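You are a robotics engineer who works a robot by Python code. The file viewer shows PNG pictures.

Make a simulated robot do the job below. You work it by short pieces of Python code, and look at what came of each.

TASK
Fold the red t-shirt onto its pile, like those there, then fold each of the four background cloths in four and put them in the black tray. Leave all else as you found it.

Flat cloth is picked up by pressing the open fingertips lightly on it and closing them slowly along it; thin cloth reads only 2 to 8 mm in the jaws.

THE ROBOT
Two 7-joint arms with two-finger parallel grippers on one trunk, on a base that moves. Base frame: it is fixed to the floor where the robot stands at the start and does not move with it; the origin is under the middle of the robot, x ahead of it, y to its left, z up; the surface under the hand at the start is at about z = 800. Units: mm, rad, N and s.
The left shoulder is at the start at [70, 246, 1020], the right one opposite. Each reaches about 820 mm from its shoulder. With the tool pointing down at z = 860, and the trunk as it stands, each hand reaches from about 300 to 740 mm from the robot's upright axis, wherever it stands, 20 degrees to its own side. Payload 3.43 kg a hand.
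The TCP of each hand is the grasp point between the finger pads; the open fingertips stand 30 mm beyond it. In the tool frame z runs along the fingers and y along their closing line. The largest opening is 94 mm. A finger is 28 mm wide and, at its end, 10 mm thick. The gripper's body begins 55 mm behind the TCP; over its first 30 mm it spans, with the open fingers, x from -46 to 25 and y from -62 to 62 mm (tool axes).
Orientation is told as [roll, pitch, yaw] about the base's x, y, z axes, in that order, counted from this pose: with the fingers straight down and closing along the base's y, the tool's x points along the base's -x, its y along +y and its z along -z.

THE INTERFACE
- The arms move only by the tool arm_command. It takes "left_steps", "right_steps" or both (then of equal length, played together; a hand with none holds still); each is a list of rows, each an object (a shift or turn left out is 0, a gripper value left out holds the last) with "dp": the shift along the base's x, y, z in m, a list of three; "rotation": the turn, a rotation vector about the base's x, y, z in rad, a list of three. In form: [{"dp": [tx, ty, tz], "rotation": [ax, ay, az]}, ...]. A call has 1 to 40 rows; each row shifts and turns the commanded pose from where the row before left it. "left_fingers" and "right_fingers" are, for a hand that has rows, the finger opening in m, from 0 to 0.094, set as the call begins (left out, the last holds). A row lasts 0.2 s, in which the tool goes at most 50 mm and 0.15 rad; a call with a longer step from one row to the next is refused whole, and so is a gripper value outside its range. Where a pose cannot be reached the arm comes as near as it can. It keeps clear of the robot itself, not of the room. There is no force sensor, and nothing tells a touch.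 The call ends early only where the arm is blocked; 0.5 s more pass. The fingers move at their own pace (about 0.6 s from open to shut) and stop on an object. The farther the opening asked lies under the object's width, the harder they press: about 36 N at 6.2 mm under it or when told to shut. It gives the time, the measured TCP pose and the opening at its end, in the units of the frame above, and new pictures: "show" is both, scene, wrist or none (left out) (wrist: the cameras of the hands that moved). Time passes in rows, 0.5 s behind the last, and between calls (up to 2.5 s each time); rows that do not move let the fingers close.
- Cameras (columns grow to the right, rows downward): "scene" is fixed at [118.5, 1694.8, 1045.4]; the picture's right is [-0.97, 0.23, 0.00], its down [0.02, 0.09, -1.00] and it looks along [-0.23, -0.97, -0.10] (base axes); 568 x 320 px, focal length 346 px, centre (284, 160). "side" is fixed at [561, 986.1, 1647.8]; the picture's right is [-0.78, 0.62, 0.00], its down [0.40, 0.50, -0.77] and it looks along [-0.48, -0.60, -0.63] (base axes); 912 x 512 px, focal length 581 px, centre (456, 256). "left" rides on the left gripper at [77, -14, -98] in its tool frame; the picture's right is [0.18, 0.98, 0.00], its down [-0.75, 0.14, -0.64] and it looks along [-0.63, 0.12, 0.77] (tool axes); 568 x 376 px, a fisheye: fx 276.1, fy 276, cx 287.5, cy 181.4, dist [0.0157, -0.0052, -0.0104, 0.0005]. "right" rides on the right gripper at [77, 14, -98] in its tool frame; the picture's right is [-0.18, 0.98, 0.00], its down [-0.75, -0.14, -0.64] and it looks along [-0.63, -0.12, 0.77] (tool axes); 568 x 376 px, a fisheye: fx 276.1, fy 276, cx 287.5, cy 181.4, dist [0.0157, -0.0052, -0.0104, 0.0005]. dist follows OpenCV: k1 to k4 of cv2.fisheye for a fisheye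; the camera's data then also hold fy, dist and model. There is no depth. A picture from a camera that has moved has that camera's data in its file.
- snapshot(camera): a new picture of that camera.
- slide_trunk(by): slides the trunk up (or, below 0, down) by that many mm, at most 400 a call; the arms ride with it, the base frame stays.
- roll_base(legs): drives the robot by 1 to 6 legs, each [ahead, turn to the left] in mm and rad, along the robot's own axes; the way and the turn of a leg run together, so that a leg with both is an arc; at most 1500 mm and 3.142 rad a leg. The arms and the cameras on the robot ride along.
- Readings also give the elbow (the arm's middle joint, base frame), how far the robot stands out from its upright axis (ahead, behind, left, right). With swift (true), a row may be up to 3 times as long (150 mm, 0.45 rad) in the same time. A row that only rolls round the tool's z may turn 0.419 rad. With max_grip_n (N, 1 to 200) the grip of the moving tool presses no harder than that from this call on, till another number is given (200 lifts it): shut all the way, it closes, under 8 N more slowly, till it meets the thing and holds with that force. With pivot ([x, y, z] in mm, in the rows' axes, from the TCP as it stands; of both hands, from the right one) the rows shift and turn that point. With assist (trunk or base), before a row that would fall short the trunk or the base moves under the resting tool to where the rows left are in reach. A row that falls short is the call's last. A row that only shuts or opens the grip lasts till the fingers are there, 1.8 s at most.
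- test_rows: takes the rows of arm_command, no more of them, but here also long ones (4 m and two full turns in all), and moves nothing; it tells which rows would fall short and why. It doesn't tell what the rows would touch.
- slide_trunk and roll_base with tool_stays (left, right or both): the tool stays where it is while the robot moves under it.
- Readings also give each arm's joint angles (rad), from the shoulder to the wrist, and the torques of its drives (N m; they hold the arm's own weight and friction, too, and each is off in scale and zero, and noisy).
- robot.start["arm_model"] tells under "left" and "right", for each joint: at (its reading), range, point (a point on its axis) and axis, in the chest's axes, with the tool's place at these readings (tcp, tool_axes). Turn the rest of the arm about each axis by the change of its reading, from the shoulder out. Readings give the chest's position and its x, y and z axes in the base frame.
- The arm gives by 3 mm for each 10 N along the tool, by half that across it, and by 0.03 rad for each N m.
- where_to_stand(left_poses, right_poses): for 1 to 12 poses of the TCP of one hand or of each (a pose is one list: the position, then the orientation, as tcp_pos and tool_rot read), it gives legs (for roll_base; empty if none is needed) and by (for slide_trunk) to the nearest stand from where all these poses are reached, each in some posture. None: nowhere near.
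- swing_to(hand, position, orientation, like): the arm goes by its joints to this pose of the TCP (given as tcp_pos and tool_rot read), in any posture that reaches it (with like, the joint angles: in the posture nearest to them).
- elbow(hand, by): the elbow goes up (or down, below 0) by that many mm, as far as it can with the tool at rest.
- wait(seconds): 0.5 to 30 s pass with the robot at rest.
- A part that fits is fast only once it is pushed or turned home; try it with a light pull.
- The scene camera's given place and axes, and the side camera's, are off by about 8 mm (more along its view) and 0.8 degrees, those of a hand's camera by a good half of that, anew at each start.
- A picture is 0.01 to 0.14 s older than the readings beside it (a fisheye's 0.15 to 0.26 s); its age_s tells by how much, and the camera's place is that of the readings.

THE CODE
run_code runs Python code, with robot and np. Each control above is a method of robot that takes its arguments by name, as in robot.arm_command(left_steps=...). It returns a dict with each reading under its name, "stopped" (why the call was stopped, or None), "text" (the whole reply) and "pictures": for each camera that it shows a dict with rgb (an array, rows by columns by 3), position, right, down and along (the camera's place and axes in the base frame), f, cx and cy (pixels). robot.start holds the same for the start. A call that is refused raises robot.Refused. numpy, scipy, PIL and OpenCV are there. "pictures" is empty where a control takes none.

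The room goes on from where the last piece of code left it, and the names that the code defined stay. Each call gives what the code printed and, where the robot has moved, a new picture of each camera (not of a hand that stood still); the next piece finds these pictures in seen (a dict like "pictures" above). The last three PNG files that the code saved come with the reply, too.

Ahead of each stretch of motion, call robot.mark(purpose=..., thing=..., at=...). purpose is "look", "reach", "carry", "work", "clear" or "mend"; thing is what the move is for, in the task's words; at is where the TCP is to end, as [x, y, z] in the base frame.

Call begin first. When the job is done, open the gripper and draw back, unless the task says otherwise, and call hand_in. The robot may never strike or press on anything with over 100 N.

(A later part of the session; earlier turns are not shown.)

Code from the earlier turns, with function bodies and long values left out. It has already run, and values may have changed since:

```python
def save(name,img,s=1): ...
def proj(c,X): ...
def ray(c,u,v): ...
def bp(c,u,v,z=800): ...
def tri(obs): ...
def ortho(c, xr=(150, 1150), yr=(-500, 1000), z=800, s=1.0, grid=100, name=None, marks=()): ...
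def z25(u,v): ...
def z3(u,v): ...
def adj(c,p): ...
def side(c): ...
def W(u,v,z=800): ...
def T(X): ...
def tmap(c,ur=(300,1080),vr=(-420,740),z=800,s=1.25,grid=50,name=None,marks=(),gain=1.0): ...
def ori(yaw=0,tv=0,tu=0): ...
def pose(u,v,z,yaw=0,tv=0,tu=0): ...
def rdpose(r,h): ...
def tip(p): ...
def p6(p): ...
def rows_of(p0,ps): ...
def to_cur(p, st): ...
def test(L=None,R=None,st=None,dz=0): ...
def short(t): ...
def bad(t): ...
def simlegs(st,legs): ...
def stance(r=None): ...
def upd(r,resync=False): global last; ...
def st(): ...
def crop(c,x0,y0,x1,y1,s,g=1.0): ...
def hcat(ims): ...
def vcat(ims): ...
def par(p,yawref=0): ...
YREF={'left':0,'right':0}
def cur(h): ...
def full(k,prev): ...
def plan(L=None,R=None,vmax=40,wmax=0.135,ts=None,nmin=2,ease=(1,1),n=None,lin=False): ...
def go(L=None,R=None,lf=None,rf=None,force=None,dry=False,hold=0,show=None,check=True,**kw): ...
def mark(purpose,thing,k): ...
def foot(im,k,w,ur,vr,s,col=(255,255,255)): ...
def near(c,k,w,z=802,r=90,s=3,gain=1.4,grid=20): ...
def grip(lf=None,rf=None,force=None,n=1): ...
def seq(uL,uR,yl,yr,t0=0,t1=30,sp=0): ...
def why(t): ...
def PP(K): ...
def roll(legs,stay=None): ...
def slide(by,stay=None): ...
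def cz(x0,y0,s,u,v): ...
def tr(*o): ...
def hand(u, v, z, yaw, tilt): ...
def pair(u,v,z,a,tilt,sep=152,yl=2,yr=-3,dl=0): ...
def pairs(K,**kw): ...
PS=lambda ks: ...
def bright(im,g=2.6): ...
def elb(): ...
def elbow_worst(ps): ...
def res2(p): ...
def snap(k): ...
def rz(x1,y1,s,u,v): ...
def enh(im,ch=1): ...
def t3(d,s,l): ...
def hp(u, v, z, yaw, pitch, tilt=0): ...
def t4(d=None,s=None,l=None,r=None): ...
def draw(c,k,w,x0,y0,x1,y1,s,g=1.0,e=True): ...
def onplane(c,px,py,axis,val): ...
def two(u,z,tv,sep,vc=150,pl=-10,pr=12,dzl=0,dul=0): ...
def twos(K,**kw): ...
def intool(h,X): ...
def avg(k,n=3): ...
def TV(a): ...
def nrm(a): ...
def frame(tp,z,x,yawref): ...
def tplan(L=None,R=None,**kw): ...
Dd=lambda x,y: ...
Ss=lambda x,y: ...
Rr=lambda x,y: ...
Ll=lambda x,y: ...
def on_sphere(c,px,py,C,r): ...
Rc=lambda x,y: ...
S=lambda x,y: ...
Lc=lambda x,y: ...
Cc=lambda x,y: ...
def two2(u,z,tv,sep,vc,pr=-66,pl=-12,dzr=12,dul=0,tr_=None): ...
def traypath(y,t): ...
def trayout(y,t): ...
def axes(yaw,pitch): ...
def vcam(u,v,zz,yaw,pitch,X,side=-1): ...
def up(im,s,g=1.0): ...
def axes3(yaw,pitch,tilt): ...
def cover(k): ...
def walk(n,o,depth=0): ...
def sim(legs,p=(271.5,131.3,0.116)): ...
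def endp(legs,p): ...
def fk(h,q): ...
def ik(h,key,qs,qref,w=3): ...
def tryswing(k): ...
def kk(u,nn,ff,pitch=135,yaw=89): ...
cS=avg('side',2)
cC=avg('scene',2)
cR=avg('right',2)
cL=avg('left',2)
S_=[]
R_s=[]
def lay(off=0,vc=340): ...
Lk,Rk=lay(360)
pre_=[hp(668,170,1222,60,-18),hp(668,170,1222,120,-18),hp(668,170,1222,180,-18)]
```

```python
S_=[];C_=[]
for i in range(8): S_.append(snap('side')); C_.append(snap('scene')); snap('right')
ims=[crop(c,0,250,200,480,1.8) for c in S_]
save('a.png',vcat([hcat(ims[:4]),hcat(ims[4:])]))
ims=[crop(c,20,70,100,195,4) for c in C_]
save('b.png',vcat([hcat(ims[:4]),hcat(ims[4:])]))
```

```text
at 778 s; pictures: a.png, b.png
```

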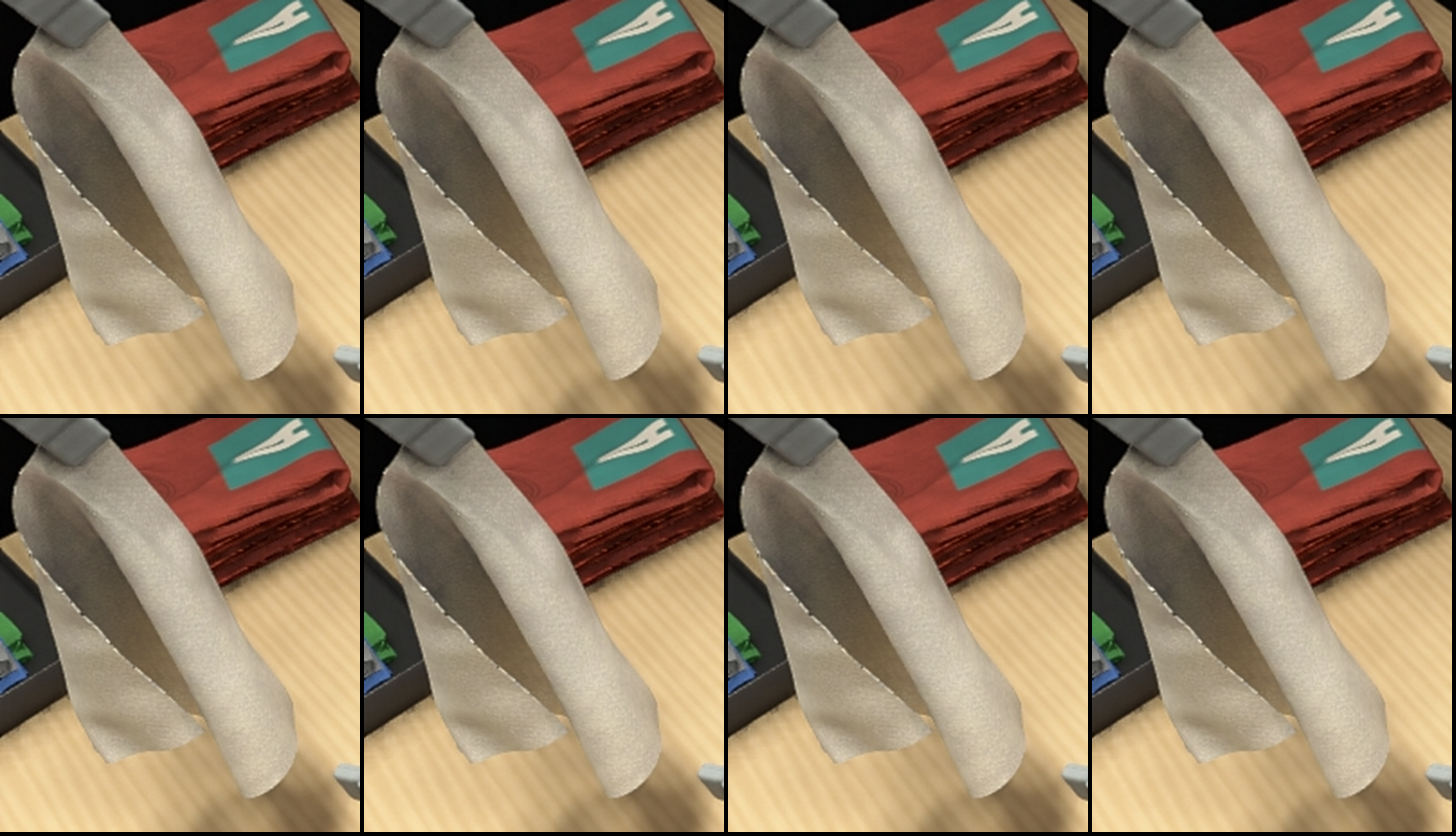

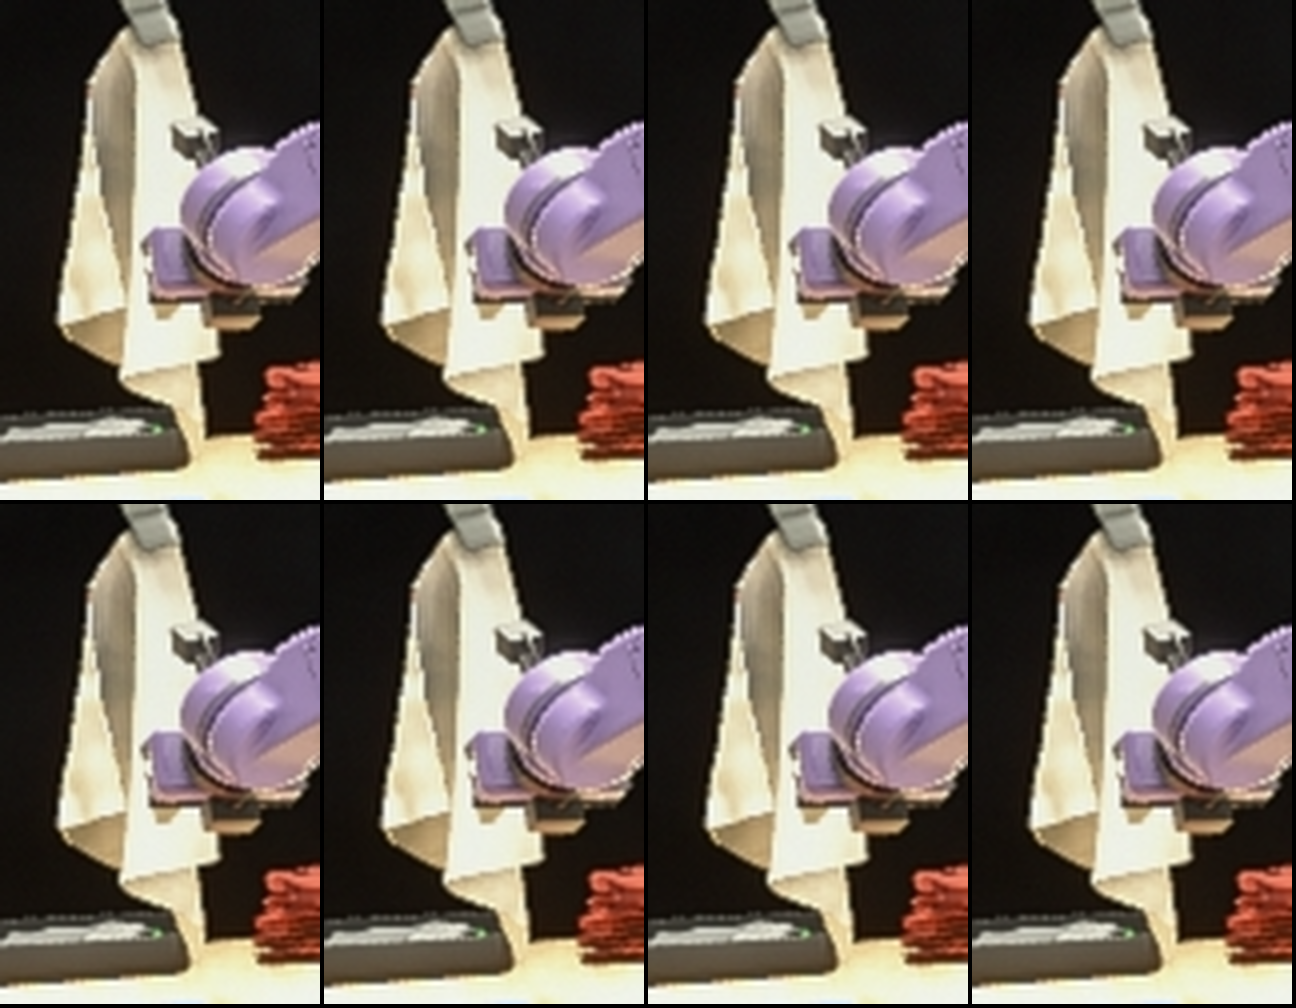

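```python
cS=avg('side',3);cC=avg('scene',3);cR=avg('right',3);cL=avg('left',3)
save('a.png',crop(cS,20,330,200,480,6,1.1)); save('b.png',crop(cC,20,120,100,195,12))
save('c.png',hcat([crop(cL,200,0,380,140,4,1.6),crop(cR,240,50,380,190,4,1.2)]))
```

```text
at 778 s; pictures: a.png, b.png, c.png
```

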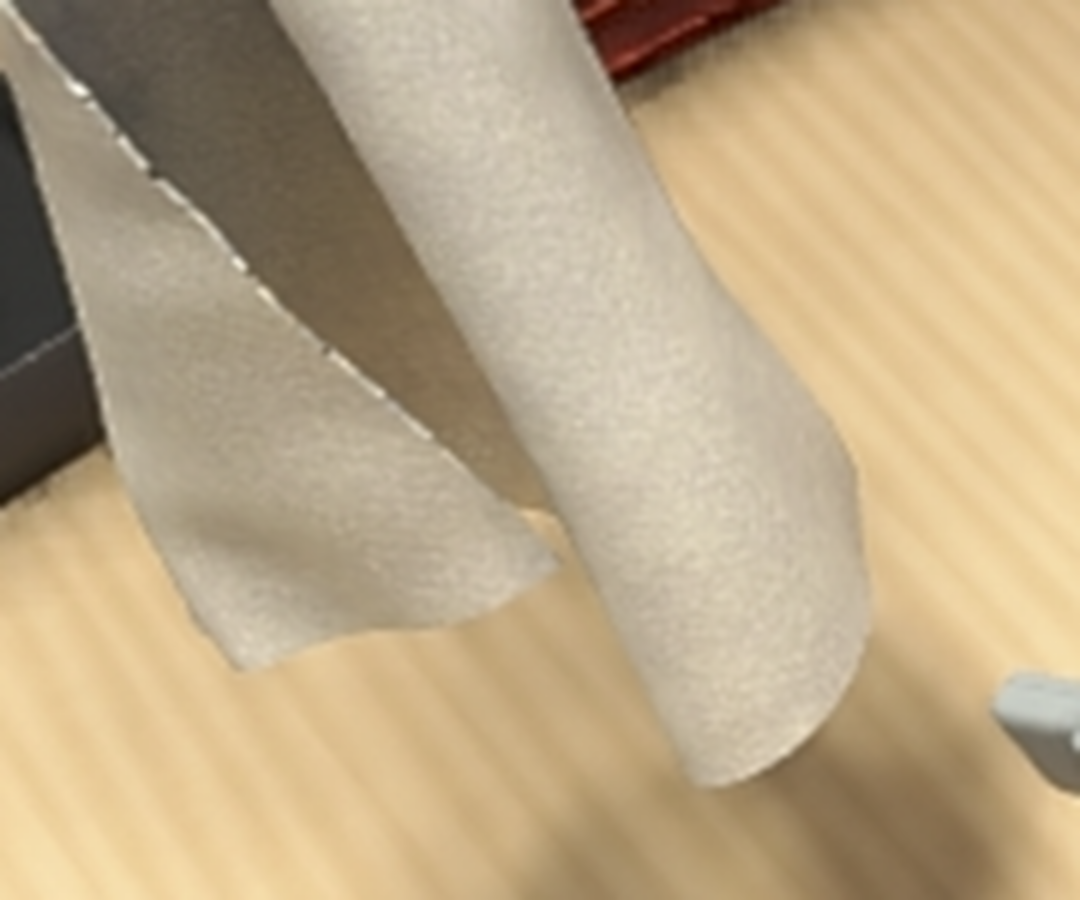

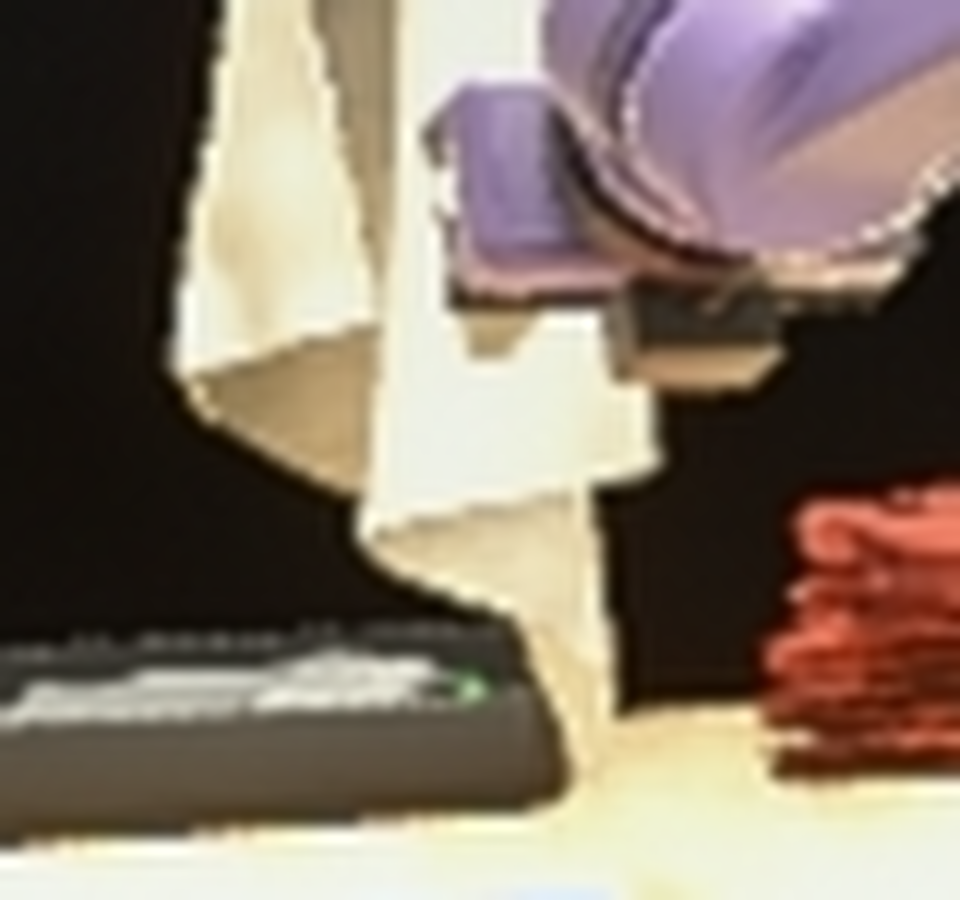

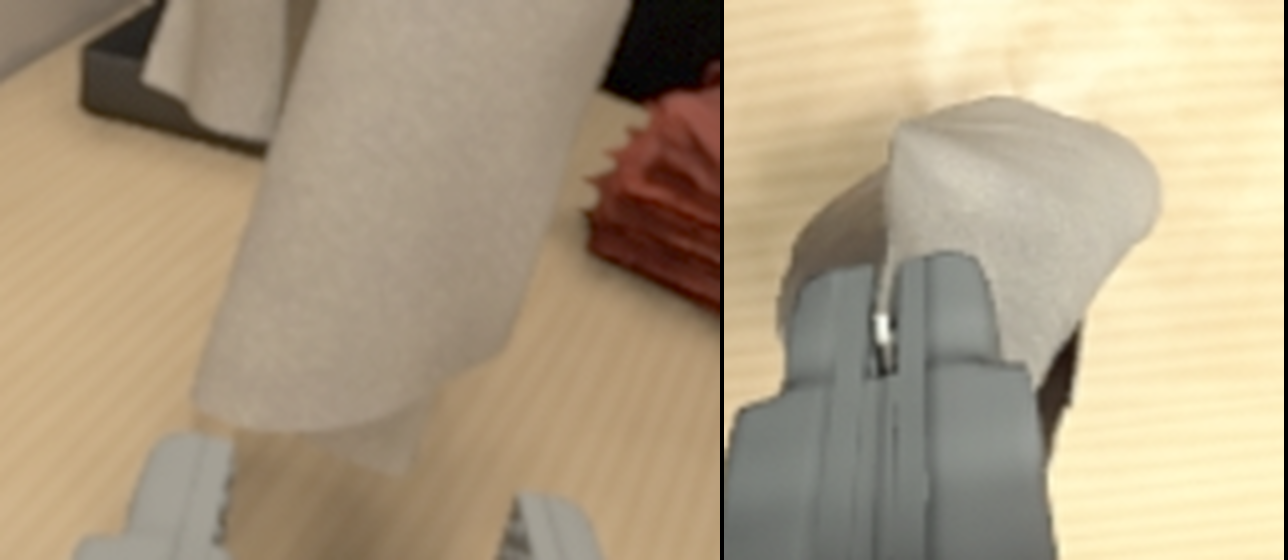

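```python
Rk=[hp(705,165,1226,-55,-18),hp(738,160,1230,-108,-18)]
Lk=[hp(632,290,990,128,-74),hp(655,238,972,146,-74)]
t=tplan(Lk,Rk); print(t)
Ll,Rl=lay(0)
print(tplan(Lk+[hp(745,178,942,146,-74),hp(735,290,995,120,-62),hp(760,390,1045,98,-42),Ll[0]],Rk+[Rk[-1],hp(750,175,1215,-104,-28),hp(775,200,1180,-97,-46),Rl[0]]))
if 'every row' in t[0] and t[1]>-366:
    mark('reach','second corner of the white background cloth',Lk[-1])
    r=go(Lk,Rk,lf=28,vmax=30,wmax=0.105,hold=6)
    st(); elb()
    for i in range(4): snap('scene')
    cS=snap('side');cC=snap('scene');cR=snap('right');cL=snap('left')
    save('a.png',crop(cS,0,260,260,512,4)); save('b.png',crop(cC,0,60,120,200,7))
    save('c.png',hcat([crop(cL,180,0,400,200,3.5,1.4),crop(cR,220,20,400,220,3.5,1.1)]))
```

```text
('left hand would fall short: row 8 (row 8: joint 3, 5 at its end (1 is at the shoulder); short by 5.0 mm and 0.052 rad; another posture of the arm reaches the last pose; with assist the robot looks for a place from which the rows are in reach)', -211)
('left hand would fall short: row 9, 12 (row 9: joint 3, 5 at its end (1 is at the shoulder); short by 4.0 mm and 0.035 rad; another posture of the arm reaches the last pose; with assist the robot looks for a place from which the rows are in reach)', -262)
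at 778 s; pictures: scene, side
```

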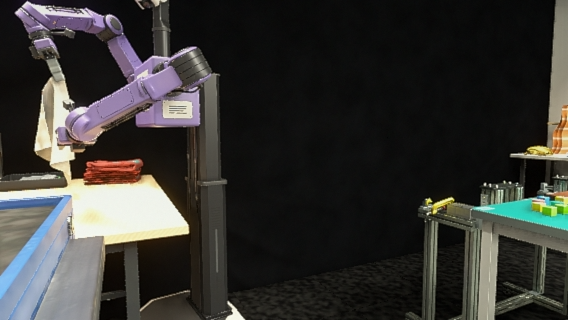

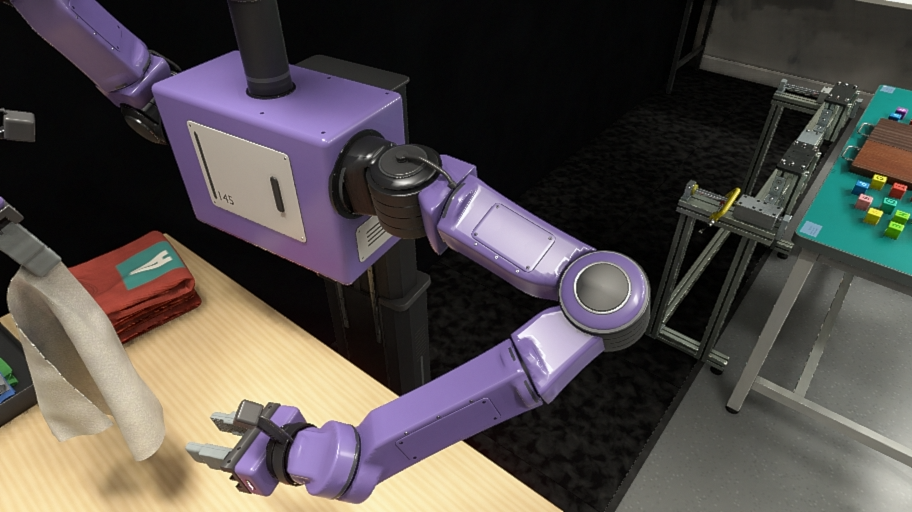

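```python
def sh(t): 
    return 'OK' if 'every row' in t[0] else t[0][:120]
for dz in (0,70,130):
  for pm,pf in ((-74,-74),(-55,-74),(-50,-62)):
    Rk=[hp(705,165,1226+dz/2,-55,-18),hp(738,160,1230+dz,-108,-18)]
    Lk=[hp(632,290,985+dz*.7,128,pm),hp(655,238,972+dz,146,pf)]
    t1=tplan(Lk,Rk)
    t2=tplan(Lk+[hp(745,178,942+dz,146,pf),hp(735,290,995+dz*.7,120,-52),hp(760,390,1045+dz*.4,98,-36),Ll[0]],Rk+[Rk[-1],hp(750,175,1215+dz*.7,-104,-28),hp(775,200,1180+dz*.4,-97,-46),Rl[0]])
    print(dz,pm,pf,sh(t1),'|',sh(t2),t2[1])
```

```text
0 -74 -74 left hand would fall short: row 8 (row 8: joint 3, 5 at its end (1 is at the shoulder); short by 6.0 mm and 0.052 rad; a | left hand would fall short: row 10 (row 10: joint 3, 5 at its end (1 is at the shoulder); short by 4.0 mm and 0.035 rad; -262
0 -55 -74 left hand would fall short: row 9, 10, 11 (row 9: joint 4 at its end (1 is at the shoulder); short by 4.0 mm and 0.017 r | left hand would fall short: row 12, 13, 14, 15 (row 12: joint 4 at its end (1 is at the shoulder); short by 5.0 mm and 0 -262
0 -50 -62 left hand would fall short: row 9, 10, 11, 12, 14 (row 9: joint 4 at its end (1 is at the shoulder); short by 6.0 mm and | left hand would fall short: row 12, 13, 14, 15, 16, 17 (row 12: joint 4 at its end (1 is at the shoulder); short by 3.0  -262
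70 -74 -74 left hand would fall short: row 9, 10, 11, 12, 13, 14, 15, 16, 17 (row 9: joint 4, 5 at its end (1 is at the shoulder);  | left hand would fall short: row 12, 13, 14, 15, 16, 17, 18, 19, 20, 21, 22, 23, 24 (row 12: joint 4, 5 at its end (1 is  -261
70 -55 -74 left hand would fall short: row 7, 8, 9, 10, 11, 12, 13, 14, 15 (row 7: joint 4 at its end (1 is at the shoulder); short | left hand would fall short: row 9, 10, 11, 12, 13, 14, 15, 16, 17, 18, 27 (row 9: joint 4 at its end (1 is at the should -261
70 -50 -62 left hand would fall short: row 7, 8, 9, 10, 11, 12, 13, 14, 15, 16 (row 7: joint 4 at its end (1 is at the shoulder); s | left hand would fall short: row 9, 10, 11, 12, 13, 14, 15, 16, 17, 18 (row 9: joint 4 at its end (1 is at the shoulder); -261
130 -74 -74 left hand would fall short: row 8, 9, 10, 11, 12, 13, 14, 15, 16 (row 8: joint 4 at its end (1 is at the shoulder); shor | left hand would fall short: row 10, 11, 12, 13, 14, 15, 16, 17, 18, 19 (row 10: joint 4 at its end (1 is at the shoulder -261
130 -55 -74 left hand would fall short: row 7, 8, 9, 10, 11, 12, 13, 14, 15, 16 (row 7: joint 4 at its end (1 is at the shoulder); s | left hand would fall short: row 8, 9, 10, 11, 12, 13, 14, 15, 16, 17, 18, 19 (row 8: joint 4 at its end (1 is at the sho -261
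130 -50 -62 left hand would fall short: row 7, 8, 9, 10, 11, 12, 13, 14, 15, 16 (row 7: joint 4 at its end (1 is at the shoulder); s | left hand would fall short: row 8, 9, 10, 11, 12, 13, 14, 15, 16, 17, 18, 19 (row 8: joint 4 at its end (1 is at the sho -261
at 778 s; pictures: scene, side
```

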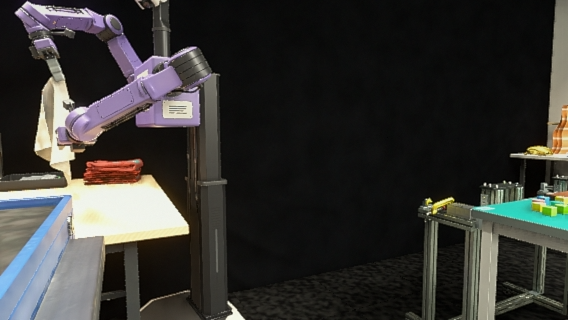

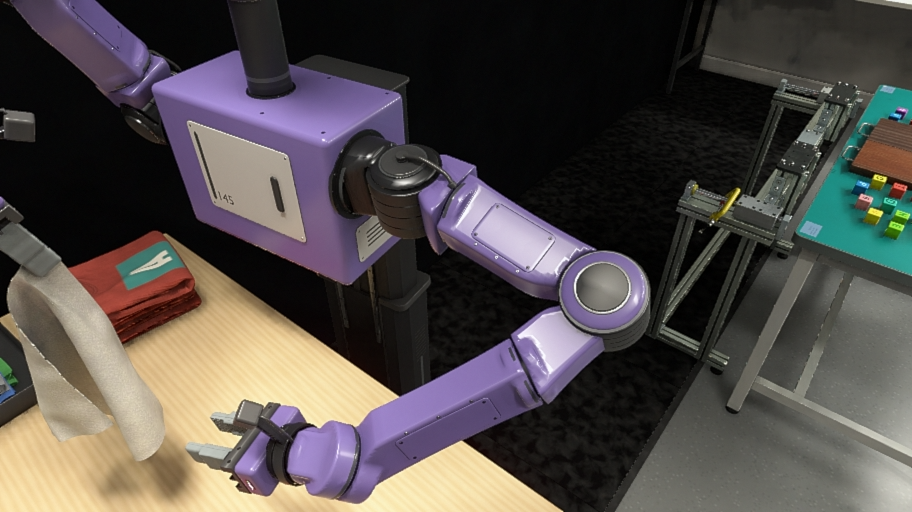

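```python
for du,dv in ((40,0),(65,0),(65,-30)):
  for pm,pf in ((-74,-74),(-55,-74),(-50,-64)):
    Rk=[hp(705+du*.6,165+dv/2,1226,-55,-18),hp(738+du,160+dv,1230,-108,-18)]
    Lk=[hp(640+du,300+dv/2,980,128,pm),hp(655+du,238+dv,972,146,pf)]
    t1=tplan(Lk,Rk)
    t2=tplan(Lk+[hp(745+du,178+dv,942,146,pf),hp(745+du*.7,290,995,120,-52),hp(775+du*.4,390,1045,98,-36),Ll[0]],Rk+[Rk[-1],hp(750+du*.7,175,1215,-104,-28),hp(775+du*.4,200,1180,-97,-46),Rl[0]])
    print(du,dv,pm,pf,sh(t1),'|',sh(t2),t2[1])
```

```text
40 0 -74 -74 OK | OK -259
40 0 -55 -74 OK | OK -259
40 0 -50 -64 OK | OK -259
65 0 -74 -74 OK | OK -258
65 0 -55 -74 OK | OK -258
65 0 -50 -64 OK | OK -258
65 -30 -74 -74 OK | left hand would fall short: row 22, 23 (row 22: joint 5 at its end (1 is at the shoulder); short by 30.0 mm and 0.0 rad; -258
65 -30 -55 -74 OK | OK -258
65 -30 -50 -64 OK | OK -258
at 778 s; pictures: scene, side
```

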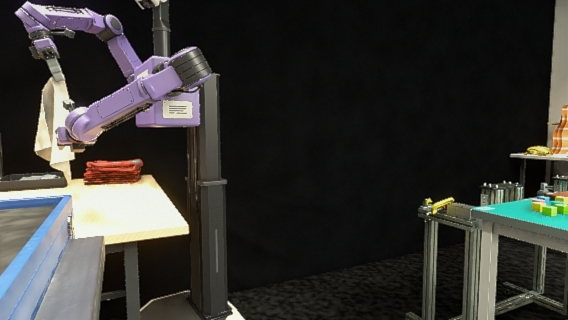

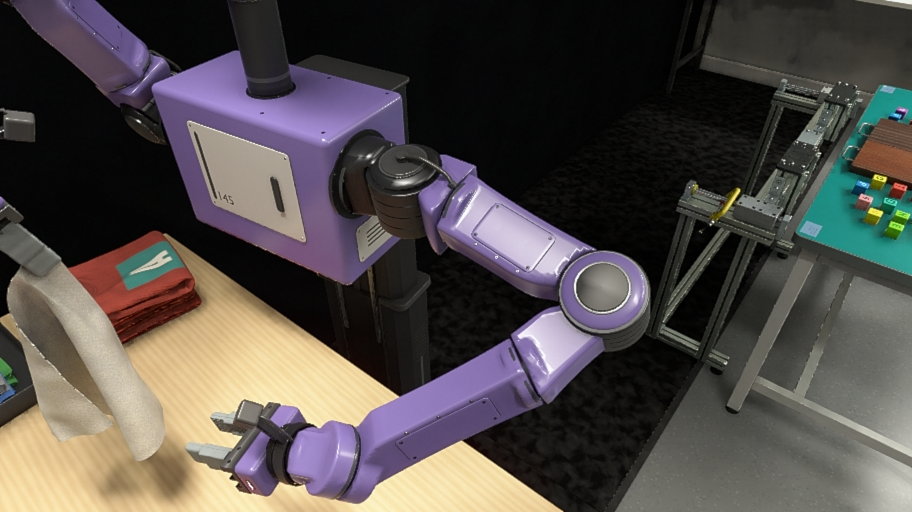

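```python
du=45
Rk=[hp(705+du*.6,165,1226,-55,-18),hp(738+du,160,1230,-108,-18)]
Lk=[hp(640+du,300,982,128,-62),hp(655+du,238,972,146,-74)]
t=tplan(Lk,Rk,vmax=30,wmax=0.105); print(t)
if 'every row' in t[0] and t[1]>-366:
    mark('reach','second corner of the white background cloth',Lk[-1])
    r=go(Lk,Rk,lf=28,vmax=30,wmax=0.105,hold=6)
    st(); elb()
    for i in range(4): snap('scene')
    cS=snap('side');cC=snap('scene');cR=snap('right');cL=snap('left')
    save('a.png',crop(cS,0,260,260,512,4)); save('b.png',crop(cC,0,60,120,200,7))
    save('c.png',hcat([crop(cL,180,0,400,200,3.5,1.4),crop(cR,220,20,400,220,3.5,1.1)]))
```

```text
('every row is in reach', -195)
left tip [701.2 237.3 970.9] cmd [700. 238. 972.] rot err 0.002 grip 27.7 q [ 0.48  1.07  1.92  2.35 -0.56  0.6   1.13]
right tip [ 782.2  158.9 1229.4] cmd [ 783.  160. 1230.] rot err 0.007 grip 2.1 q [ 2.92 -0.14  0.25  1.59  0.71 -1.3   2.55]
stance [270.6  139.65   0.14] chest z 1228.2 stopped None t 783.9
elbows [ 354.  639. 1084.] [ 457.  -35. 1499.]
at 785 s; pictures: scene, right, left, side, a.png, b.png, c.png
```

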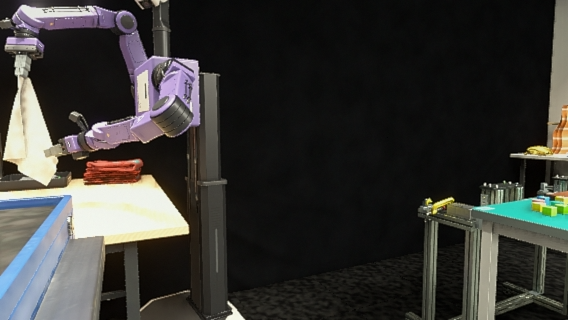

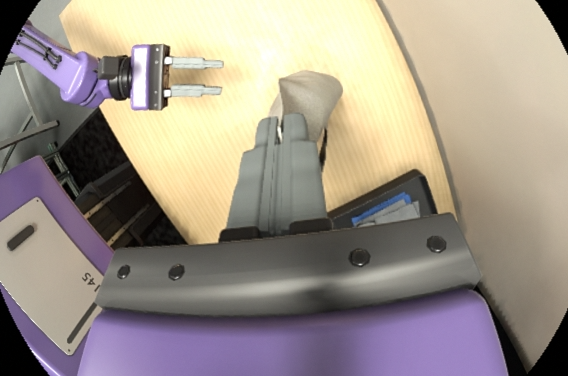

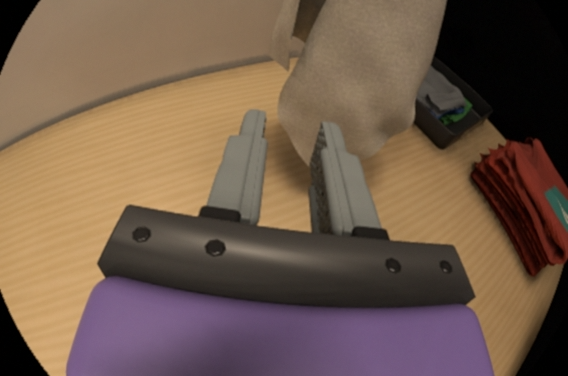

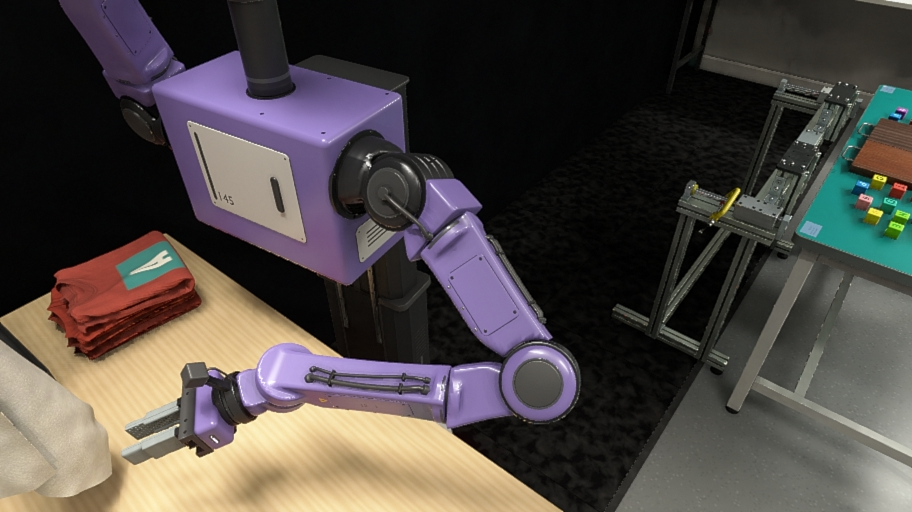

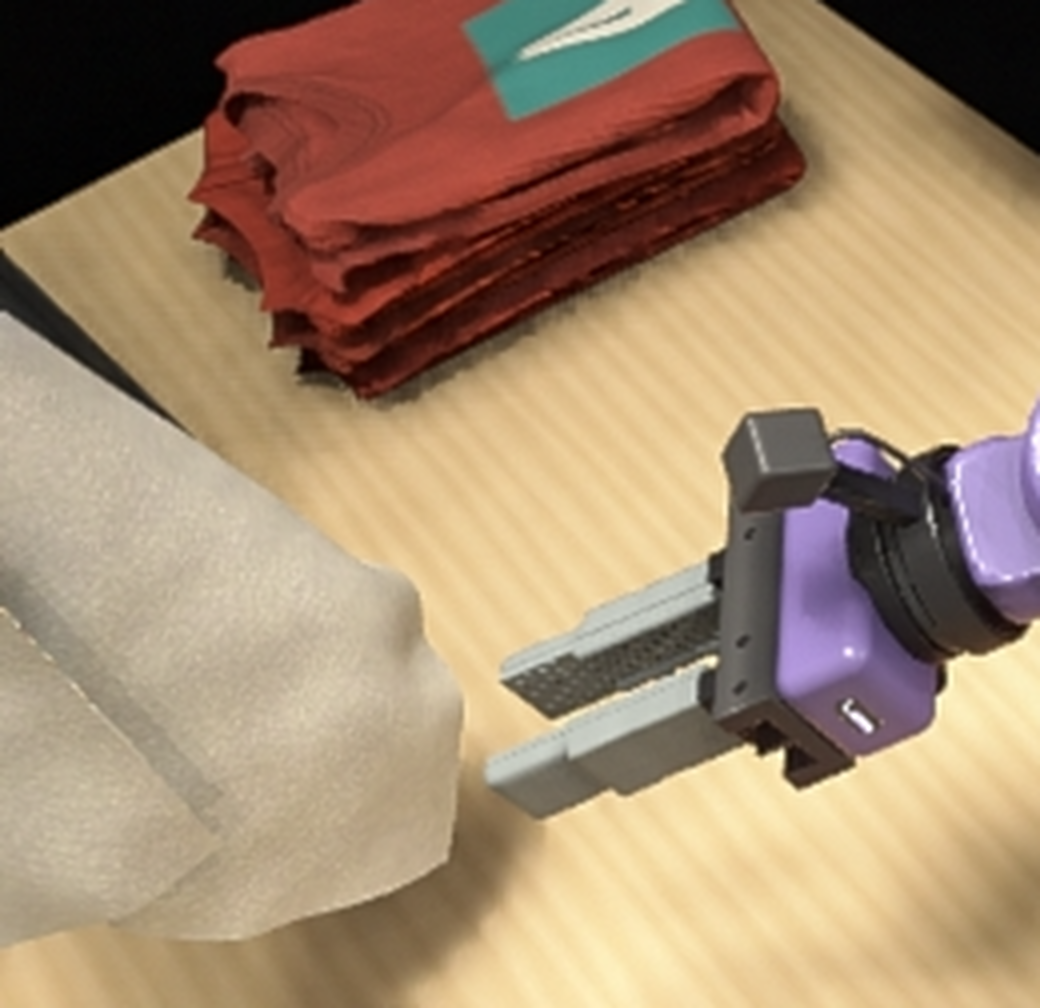

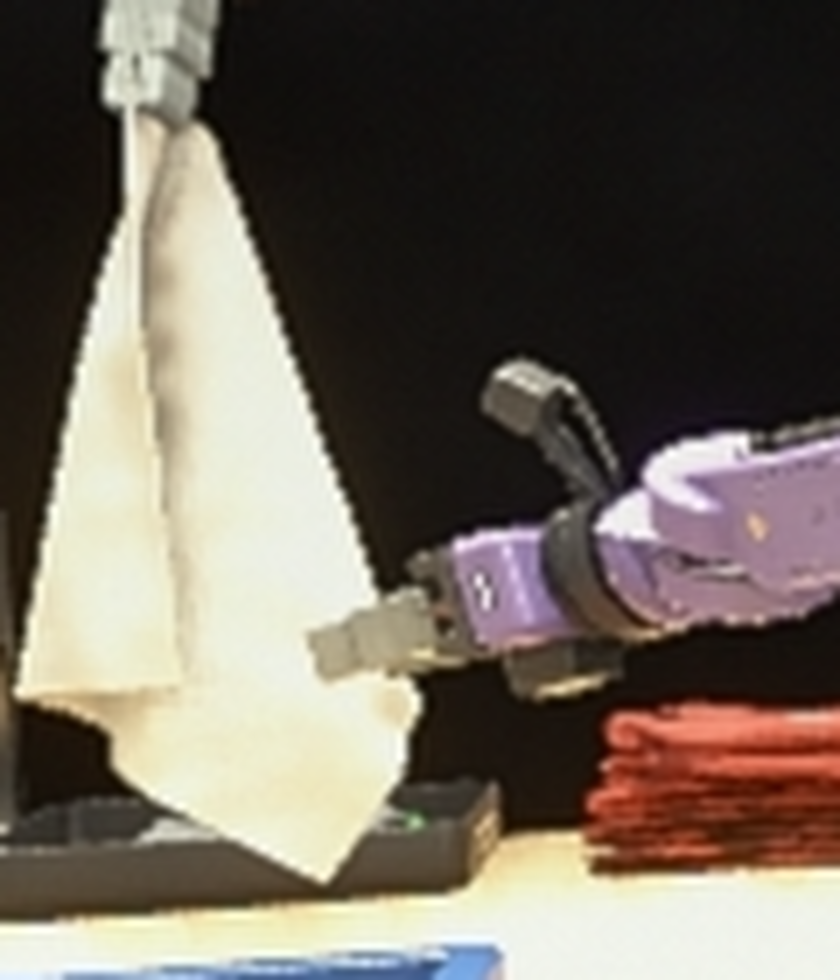

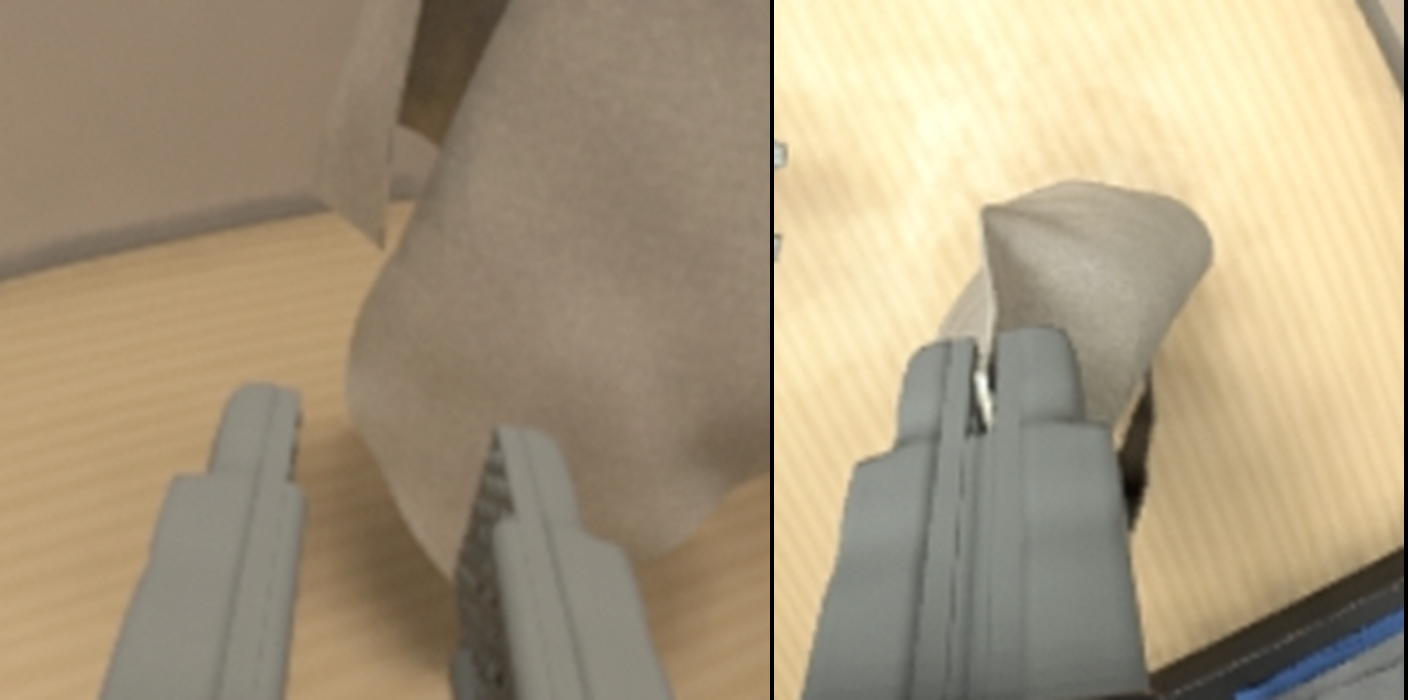

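```python
for i in range(6): snap('scene')
cS=avg('side',2);cC=avg('scene',2);cR=avg('right',2);cL=avg('left',2)
save('a.png',crop(cS,0,400,140,512,7,1.0)); save('b.png',crop(cC,0,120,70,195,12,0.9))
save('c.png',hcat([crop(cL,240,0,360,130,6,1.6),crop(cR,250,55,360,185,6,1.1)]))
```

```text
at 787 s; pictures: a.png, b.png, c.png
```

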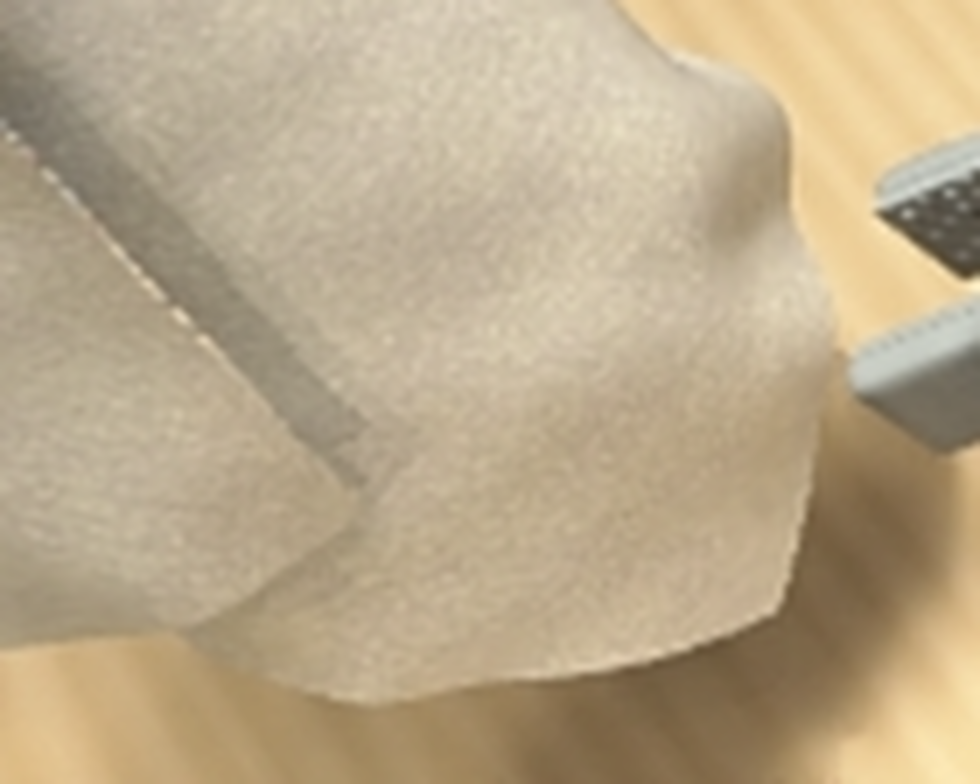

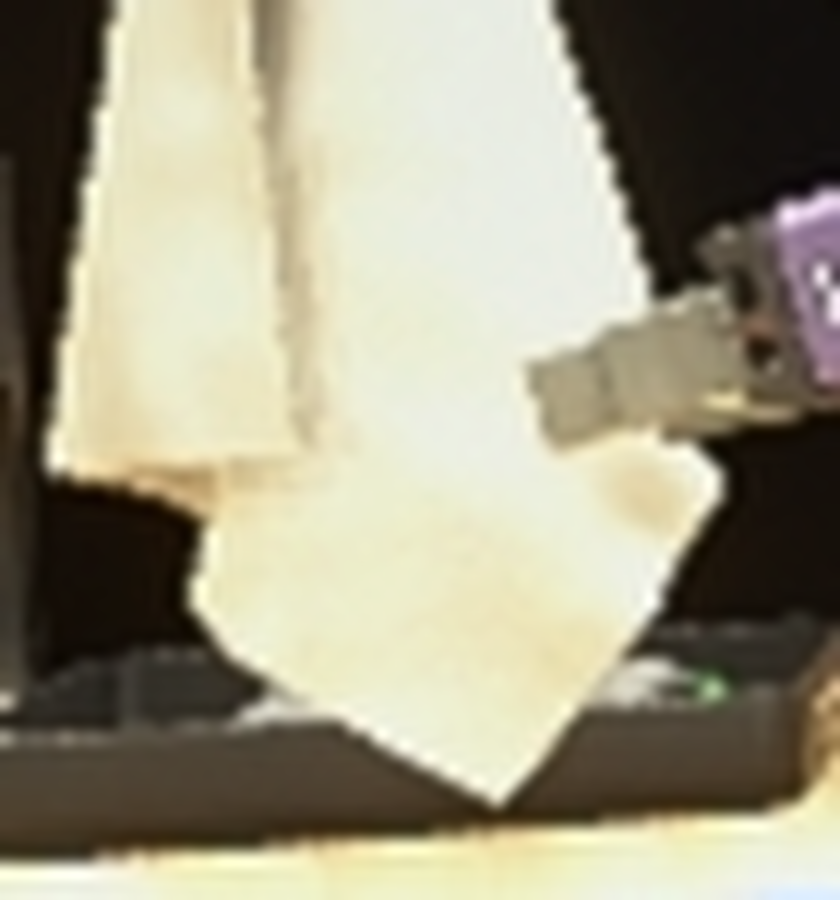

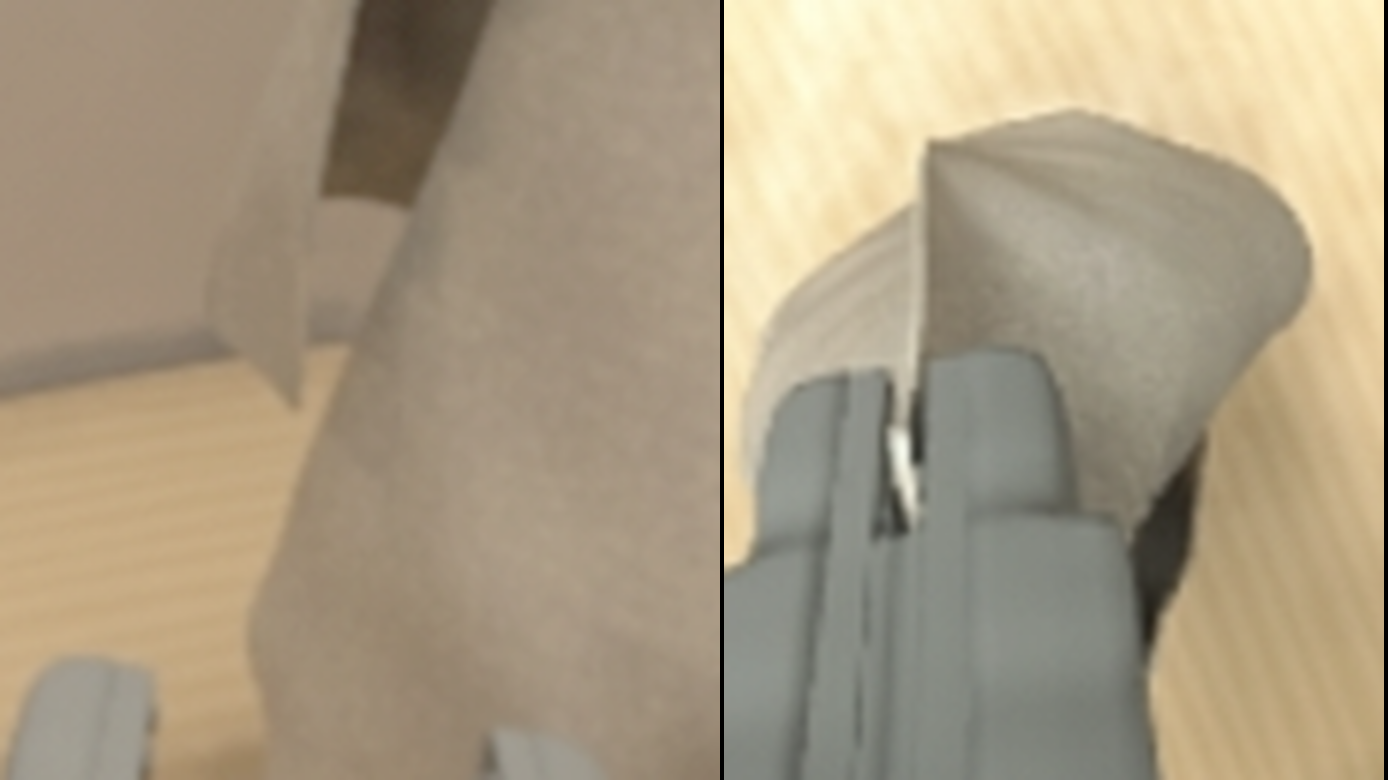

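```python
pS=(362/7,400+505/7); pC=(300/12,120+457/12); pL=(240+296/6,410/6); pR=(250+(932-724)/6,55+142/6)
X,res_=tr((cS,pS),(cC,pC),(cL,pL),(cR,pR)); print(X,res_,intool('left',X))
X2,res_=tr((cC,pC),(cL,pL)); print(X2,res_,intool('left',X2))
X3,res_=tr((cS,pS),(cL,pL)); print(X3,res_,intool('left',X3))
for px in [(1000,127),(1075,110),(1170,145),(1260,180),(1310,260)]:
    print(onplane(cR,250+(px[0]-724)/6,55+px[1]/6,2,X[2]-1).round())
print('hemS',onplane(cS,190/7,400+625/7,2,X[2]-1).round())
# wall silhouette
print('wall',tr((cL,(240+250/6,630/6)),(cC,(190/12,120+595/12))), tr((cS,(370/7,400+705/7)),(cC,(190/12,120+595/12))))
print('bottom',tr((cS,(780/7,400+608/7)),(cC,(497/12,120+803/12))))
print('nlobe',tr((cS,(790/7,400+130/7)),(cC,(725/12,120+480/12))))
```

```text
[778.7 188.6 955.2] [2.2 4.1 4.  4.5] [  9.9  -3.  122.3]
[780.5 182.3 952.8] [2.5 2.5] [  9.    1.2 127.8]
[779.7 185.1 955.9] [1. 1.] [ 11.3  -0.7 124.8]
[796. 189. 954.]
[815. 184. 954.]
[832. 165. 954.]
[848. 148. 954.]
[851. 124. 954.]
hemS [809. 185. 954.]
wall (array([800.9, 173.8, 906.6]), array([9.2, 9.2])) (array([801. , 191.4, 914.6]), array([3.2, 3.2]))
bottom (array([739. , 175.9, 848.1]), array([0.3, 0.3]))
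nlobe (array([685.4, 149.2, 936.7]), array([3.6, 3.6]))
at 787 s; pictures: none, as the robot has not moved
```

```python
Xc=np.array([779.5,185.5,954.5])
def keyfor(X,ct,yaw,pitch,tilt=0):
    R_=pose(*hp(0,0,0,yaw,pitch,tilt))[1]
    tcp=W(*X)-R_.apply(ct); t_=T(tcp+R_.apply([0,0,30]))
    return hp(*t_,yaw,pitch,tilt)
Lk=[keyfor(Xc,[-9,4,55],148,-75),keyfor(Xc,[-11,5,9],148,-76)]
print(np.round(Lk[-1]),tplan(Lk,None))
mark('reach','second corner of the white background cloth',Lk[-1])
r=go(Lk,None,lf=26,vmax=20,hold=2)
st()
cS=avg('side',2);cC=avg('scene',2);cR=avg('right',2);cL=avg('left',2)
save('a.png',crop(cS,0,400,140,512,7,1.0)); save('b.png',crop(cC,0,120,70,195,12,0.9))
save('c.png',hcat([crop(cL,220,50,370,200,5,1.6),crop(cR,220,40,370,190,5,1.1)]))
```

```text
[802. 178. 960. 111. -55. -65.] ('every row is in reach', None)
left tip [801.9 176.9 958.2] cmd [801.7 177.5 960.1] rot err 0.002 grip 25.9 q [ 0.67  0.68  1.86  1.97 -0.47  0.63  1.04]
right tip [ 782.   158.8 1229.4] cmd [ 783.  160. 1230.] rot err 0.007 grip 2.1 q [ 2.92 -0.14  0.25  1.59  0.71 -1.3   2.55]
stance [270.6  139.65   0.14] chest z 1228.2 stopped None t 788.6
at 789 s; pictures: scene, left, side, a.png, b.png, c.png
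```

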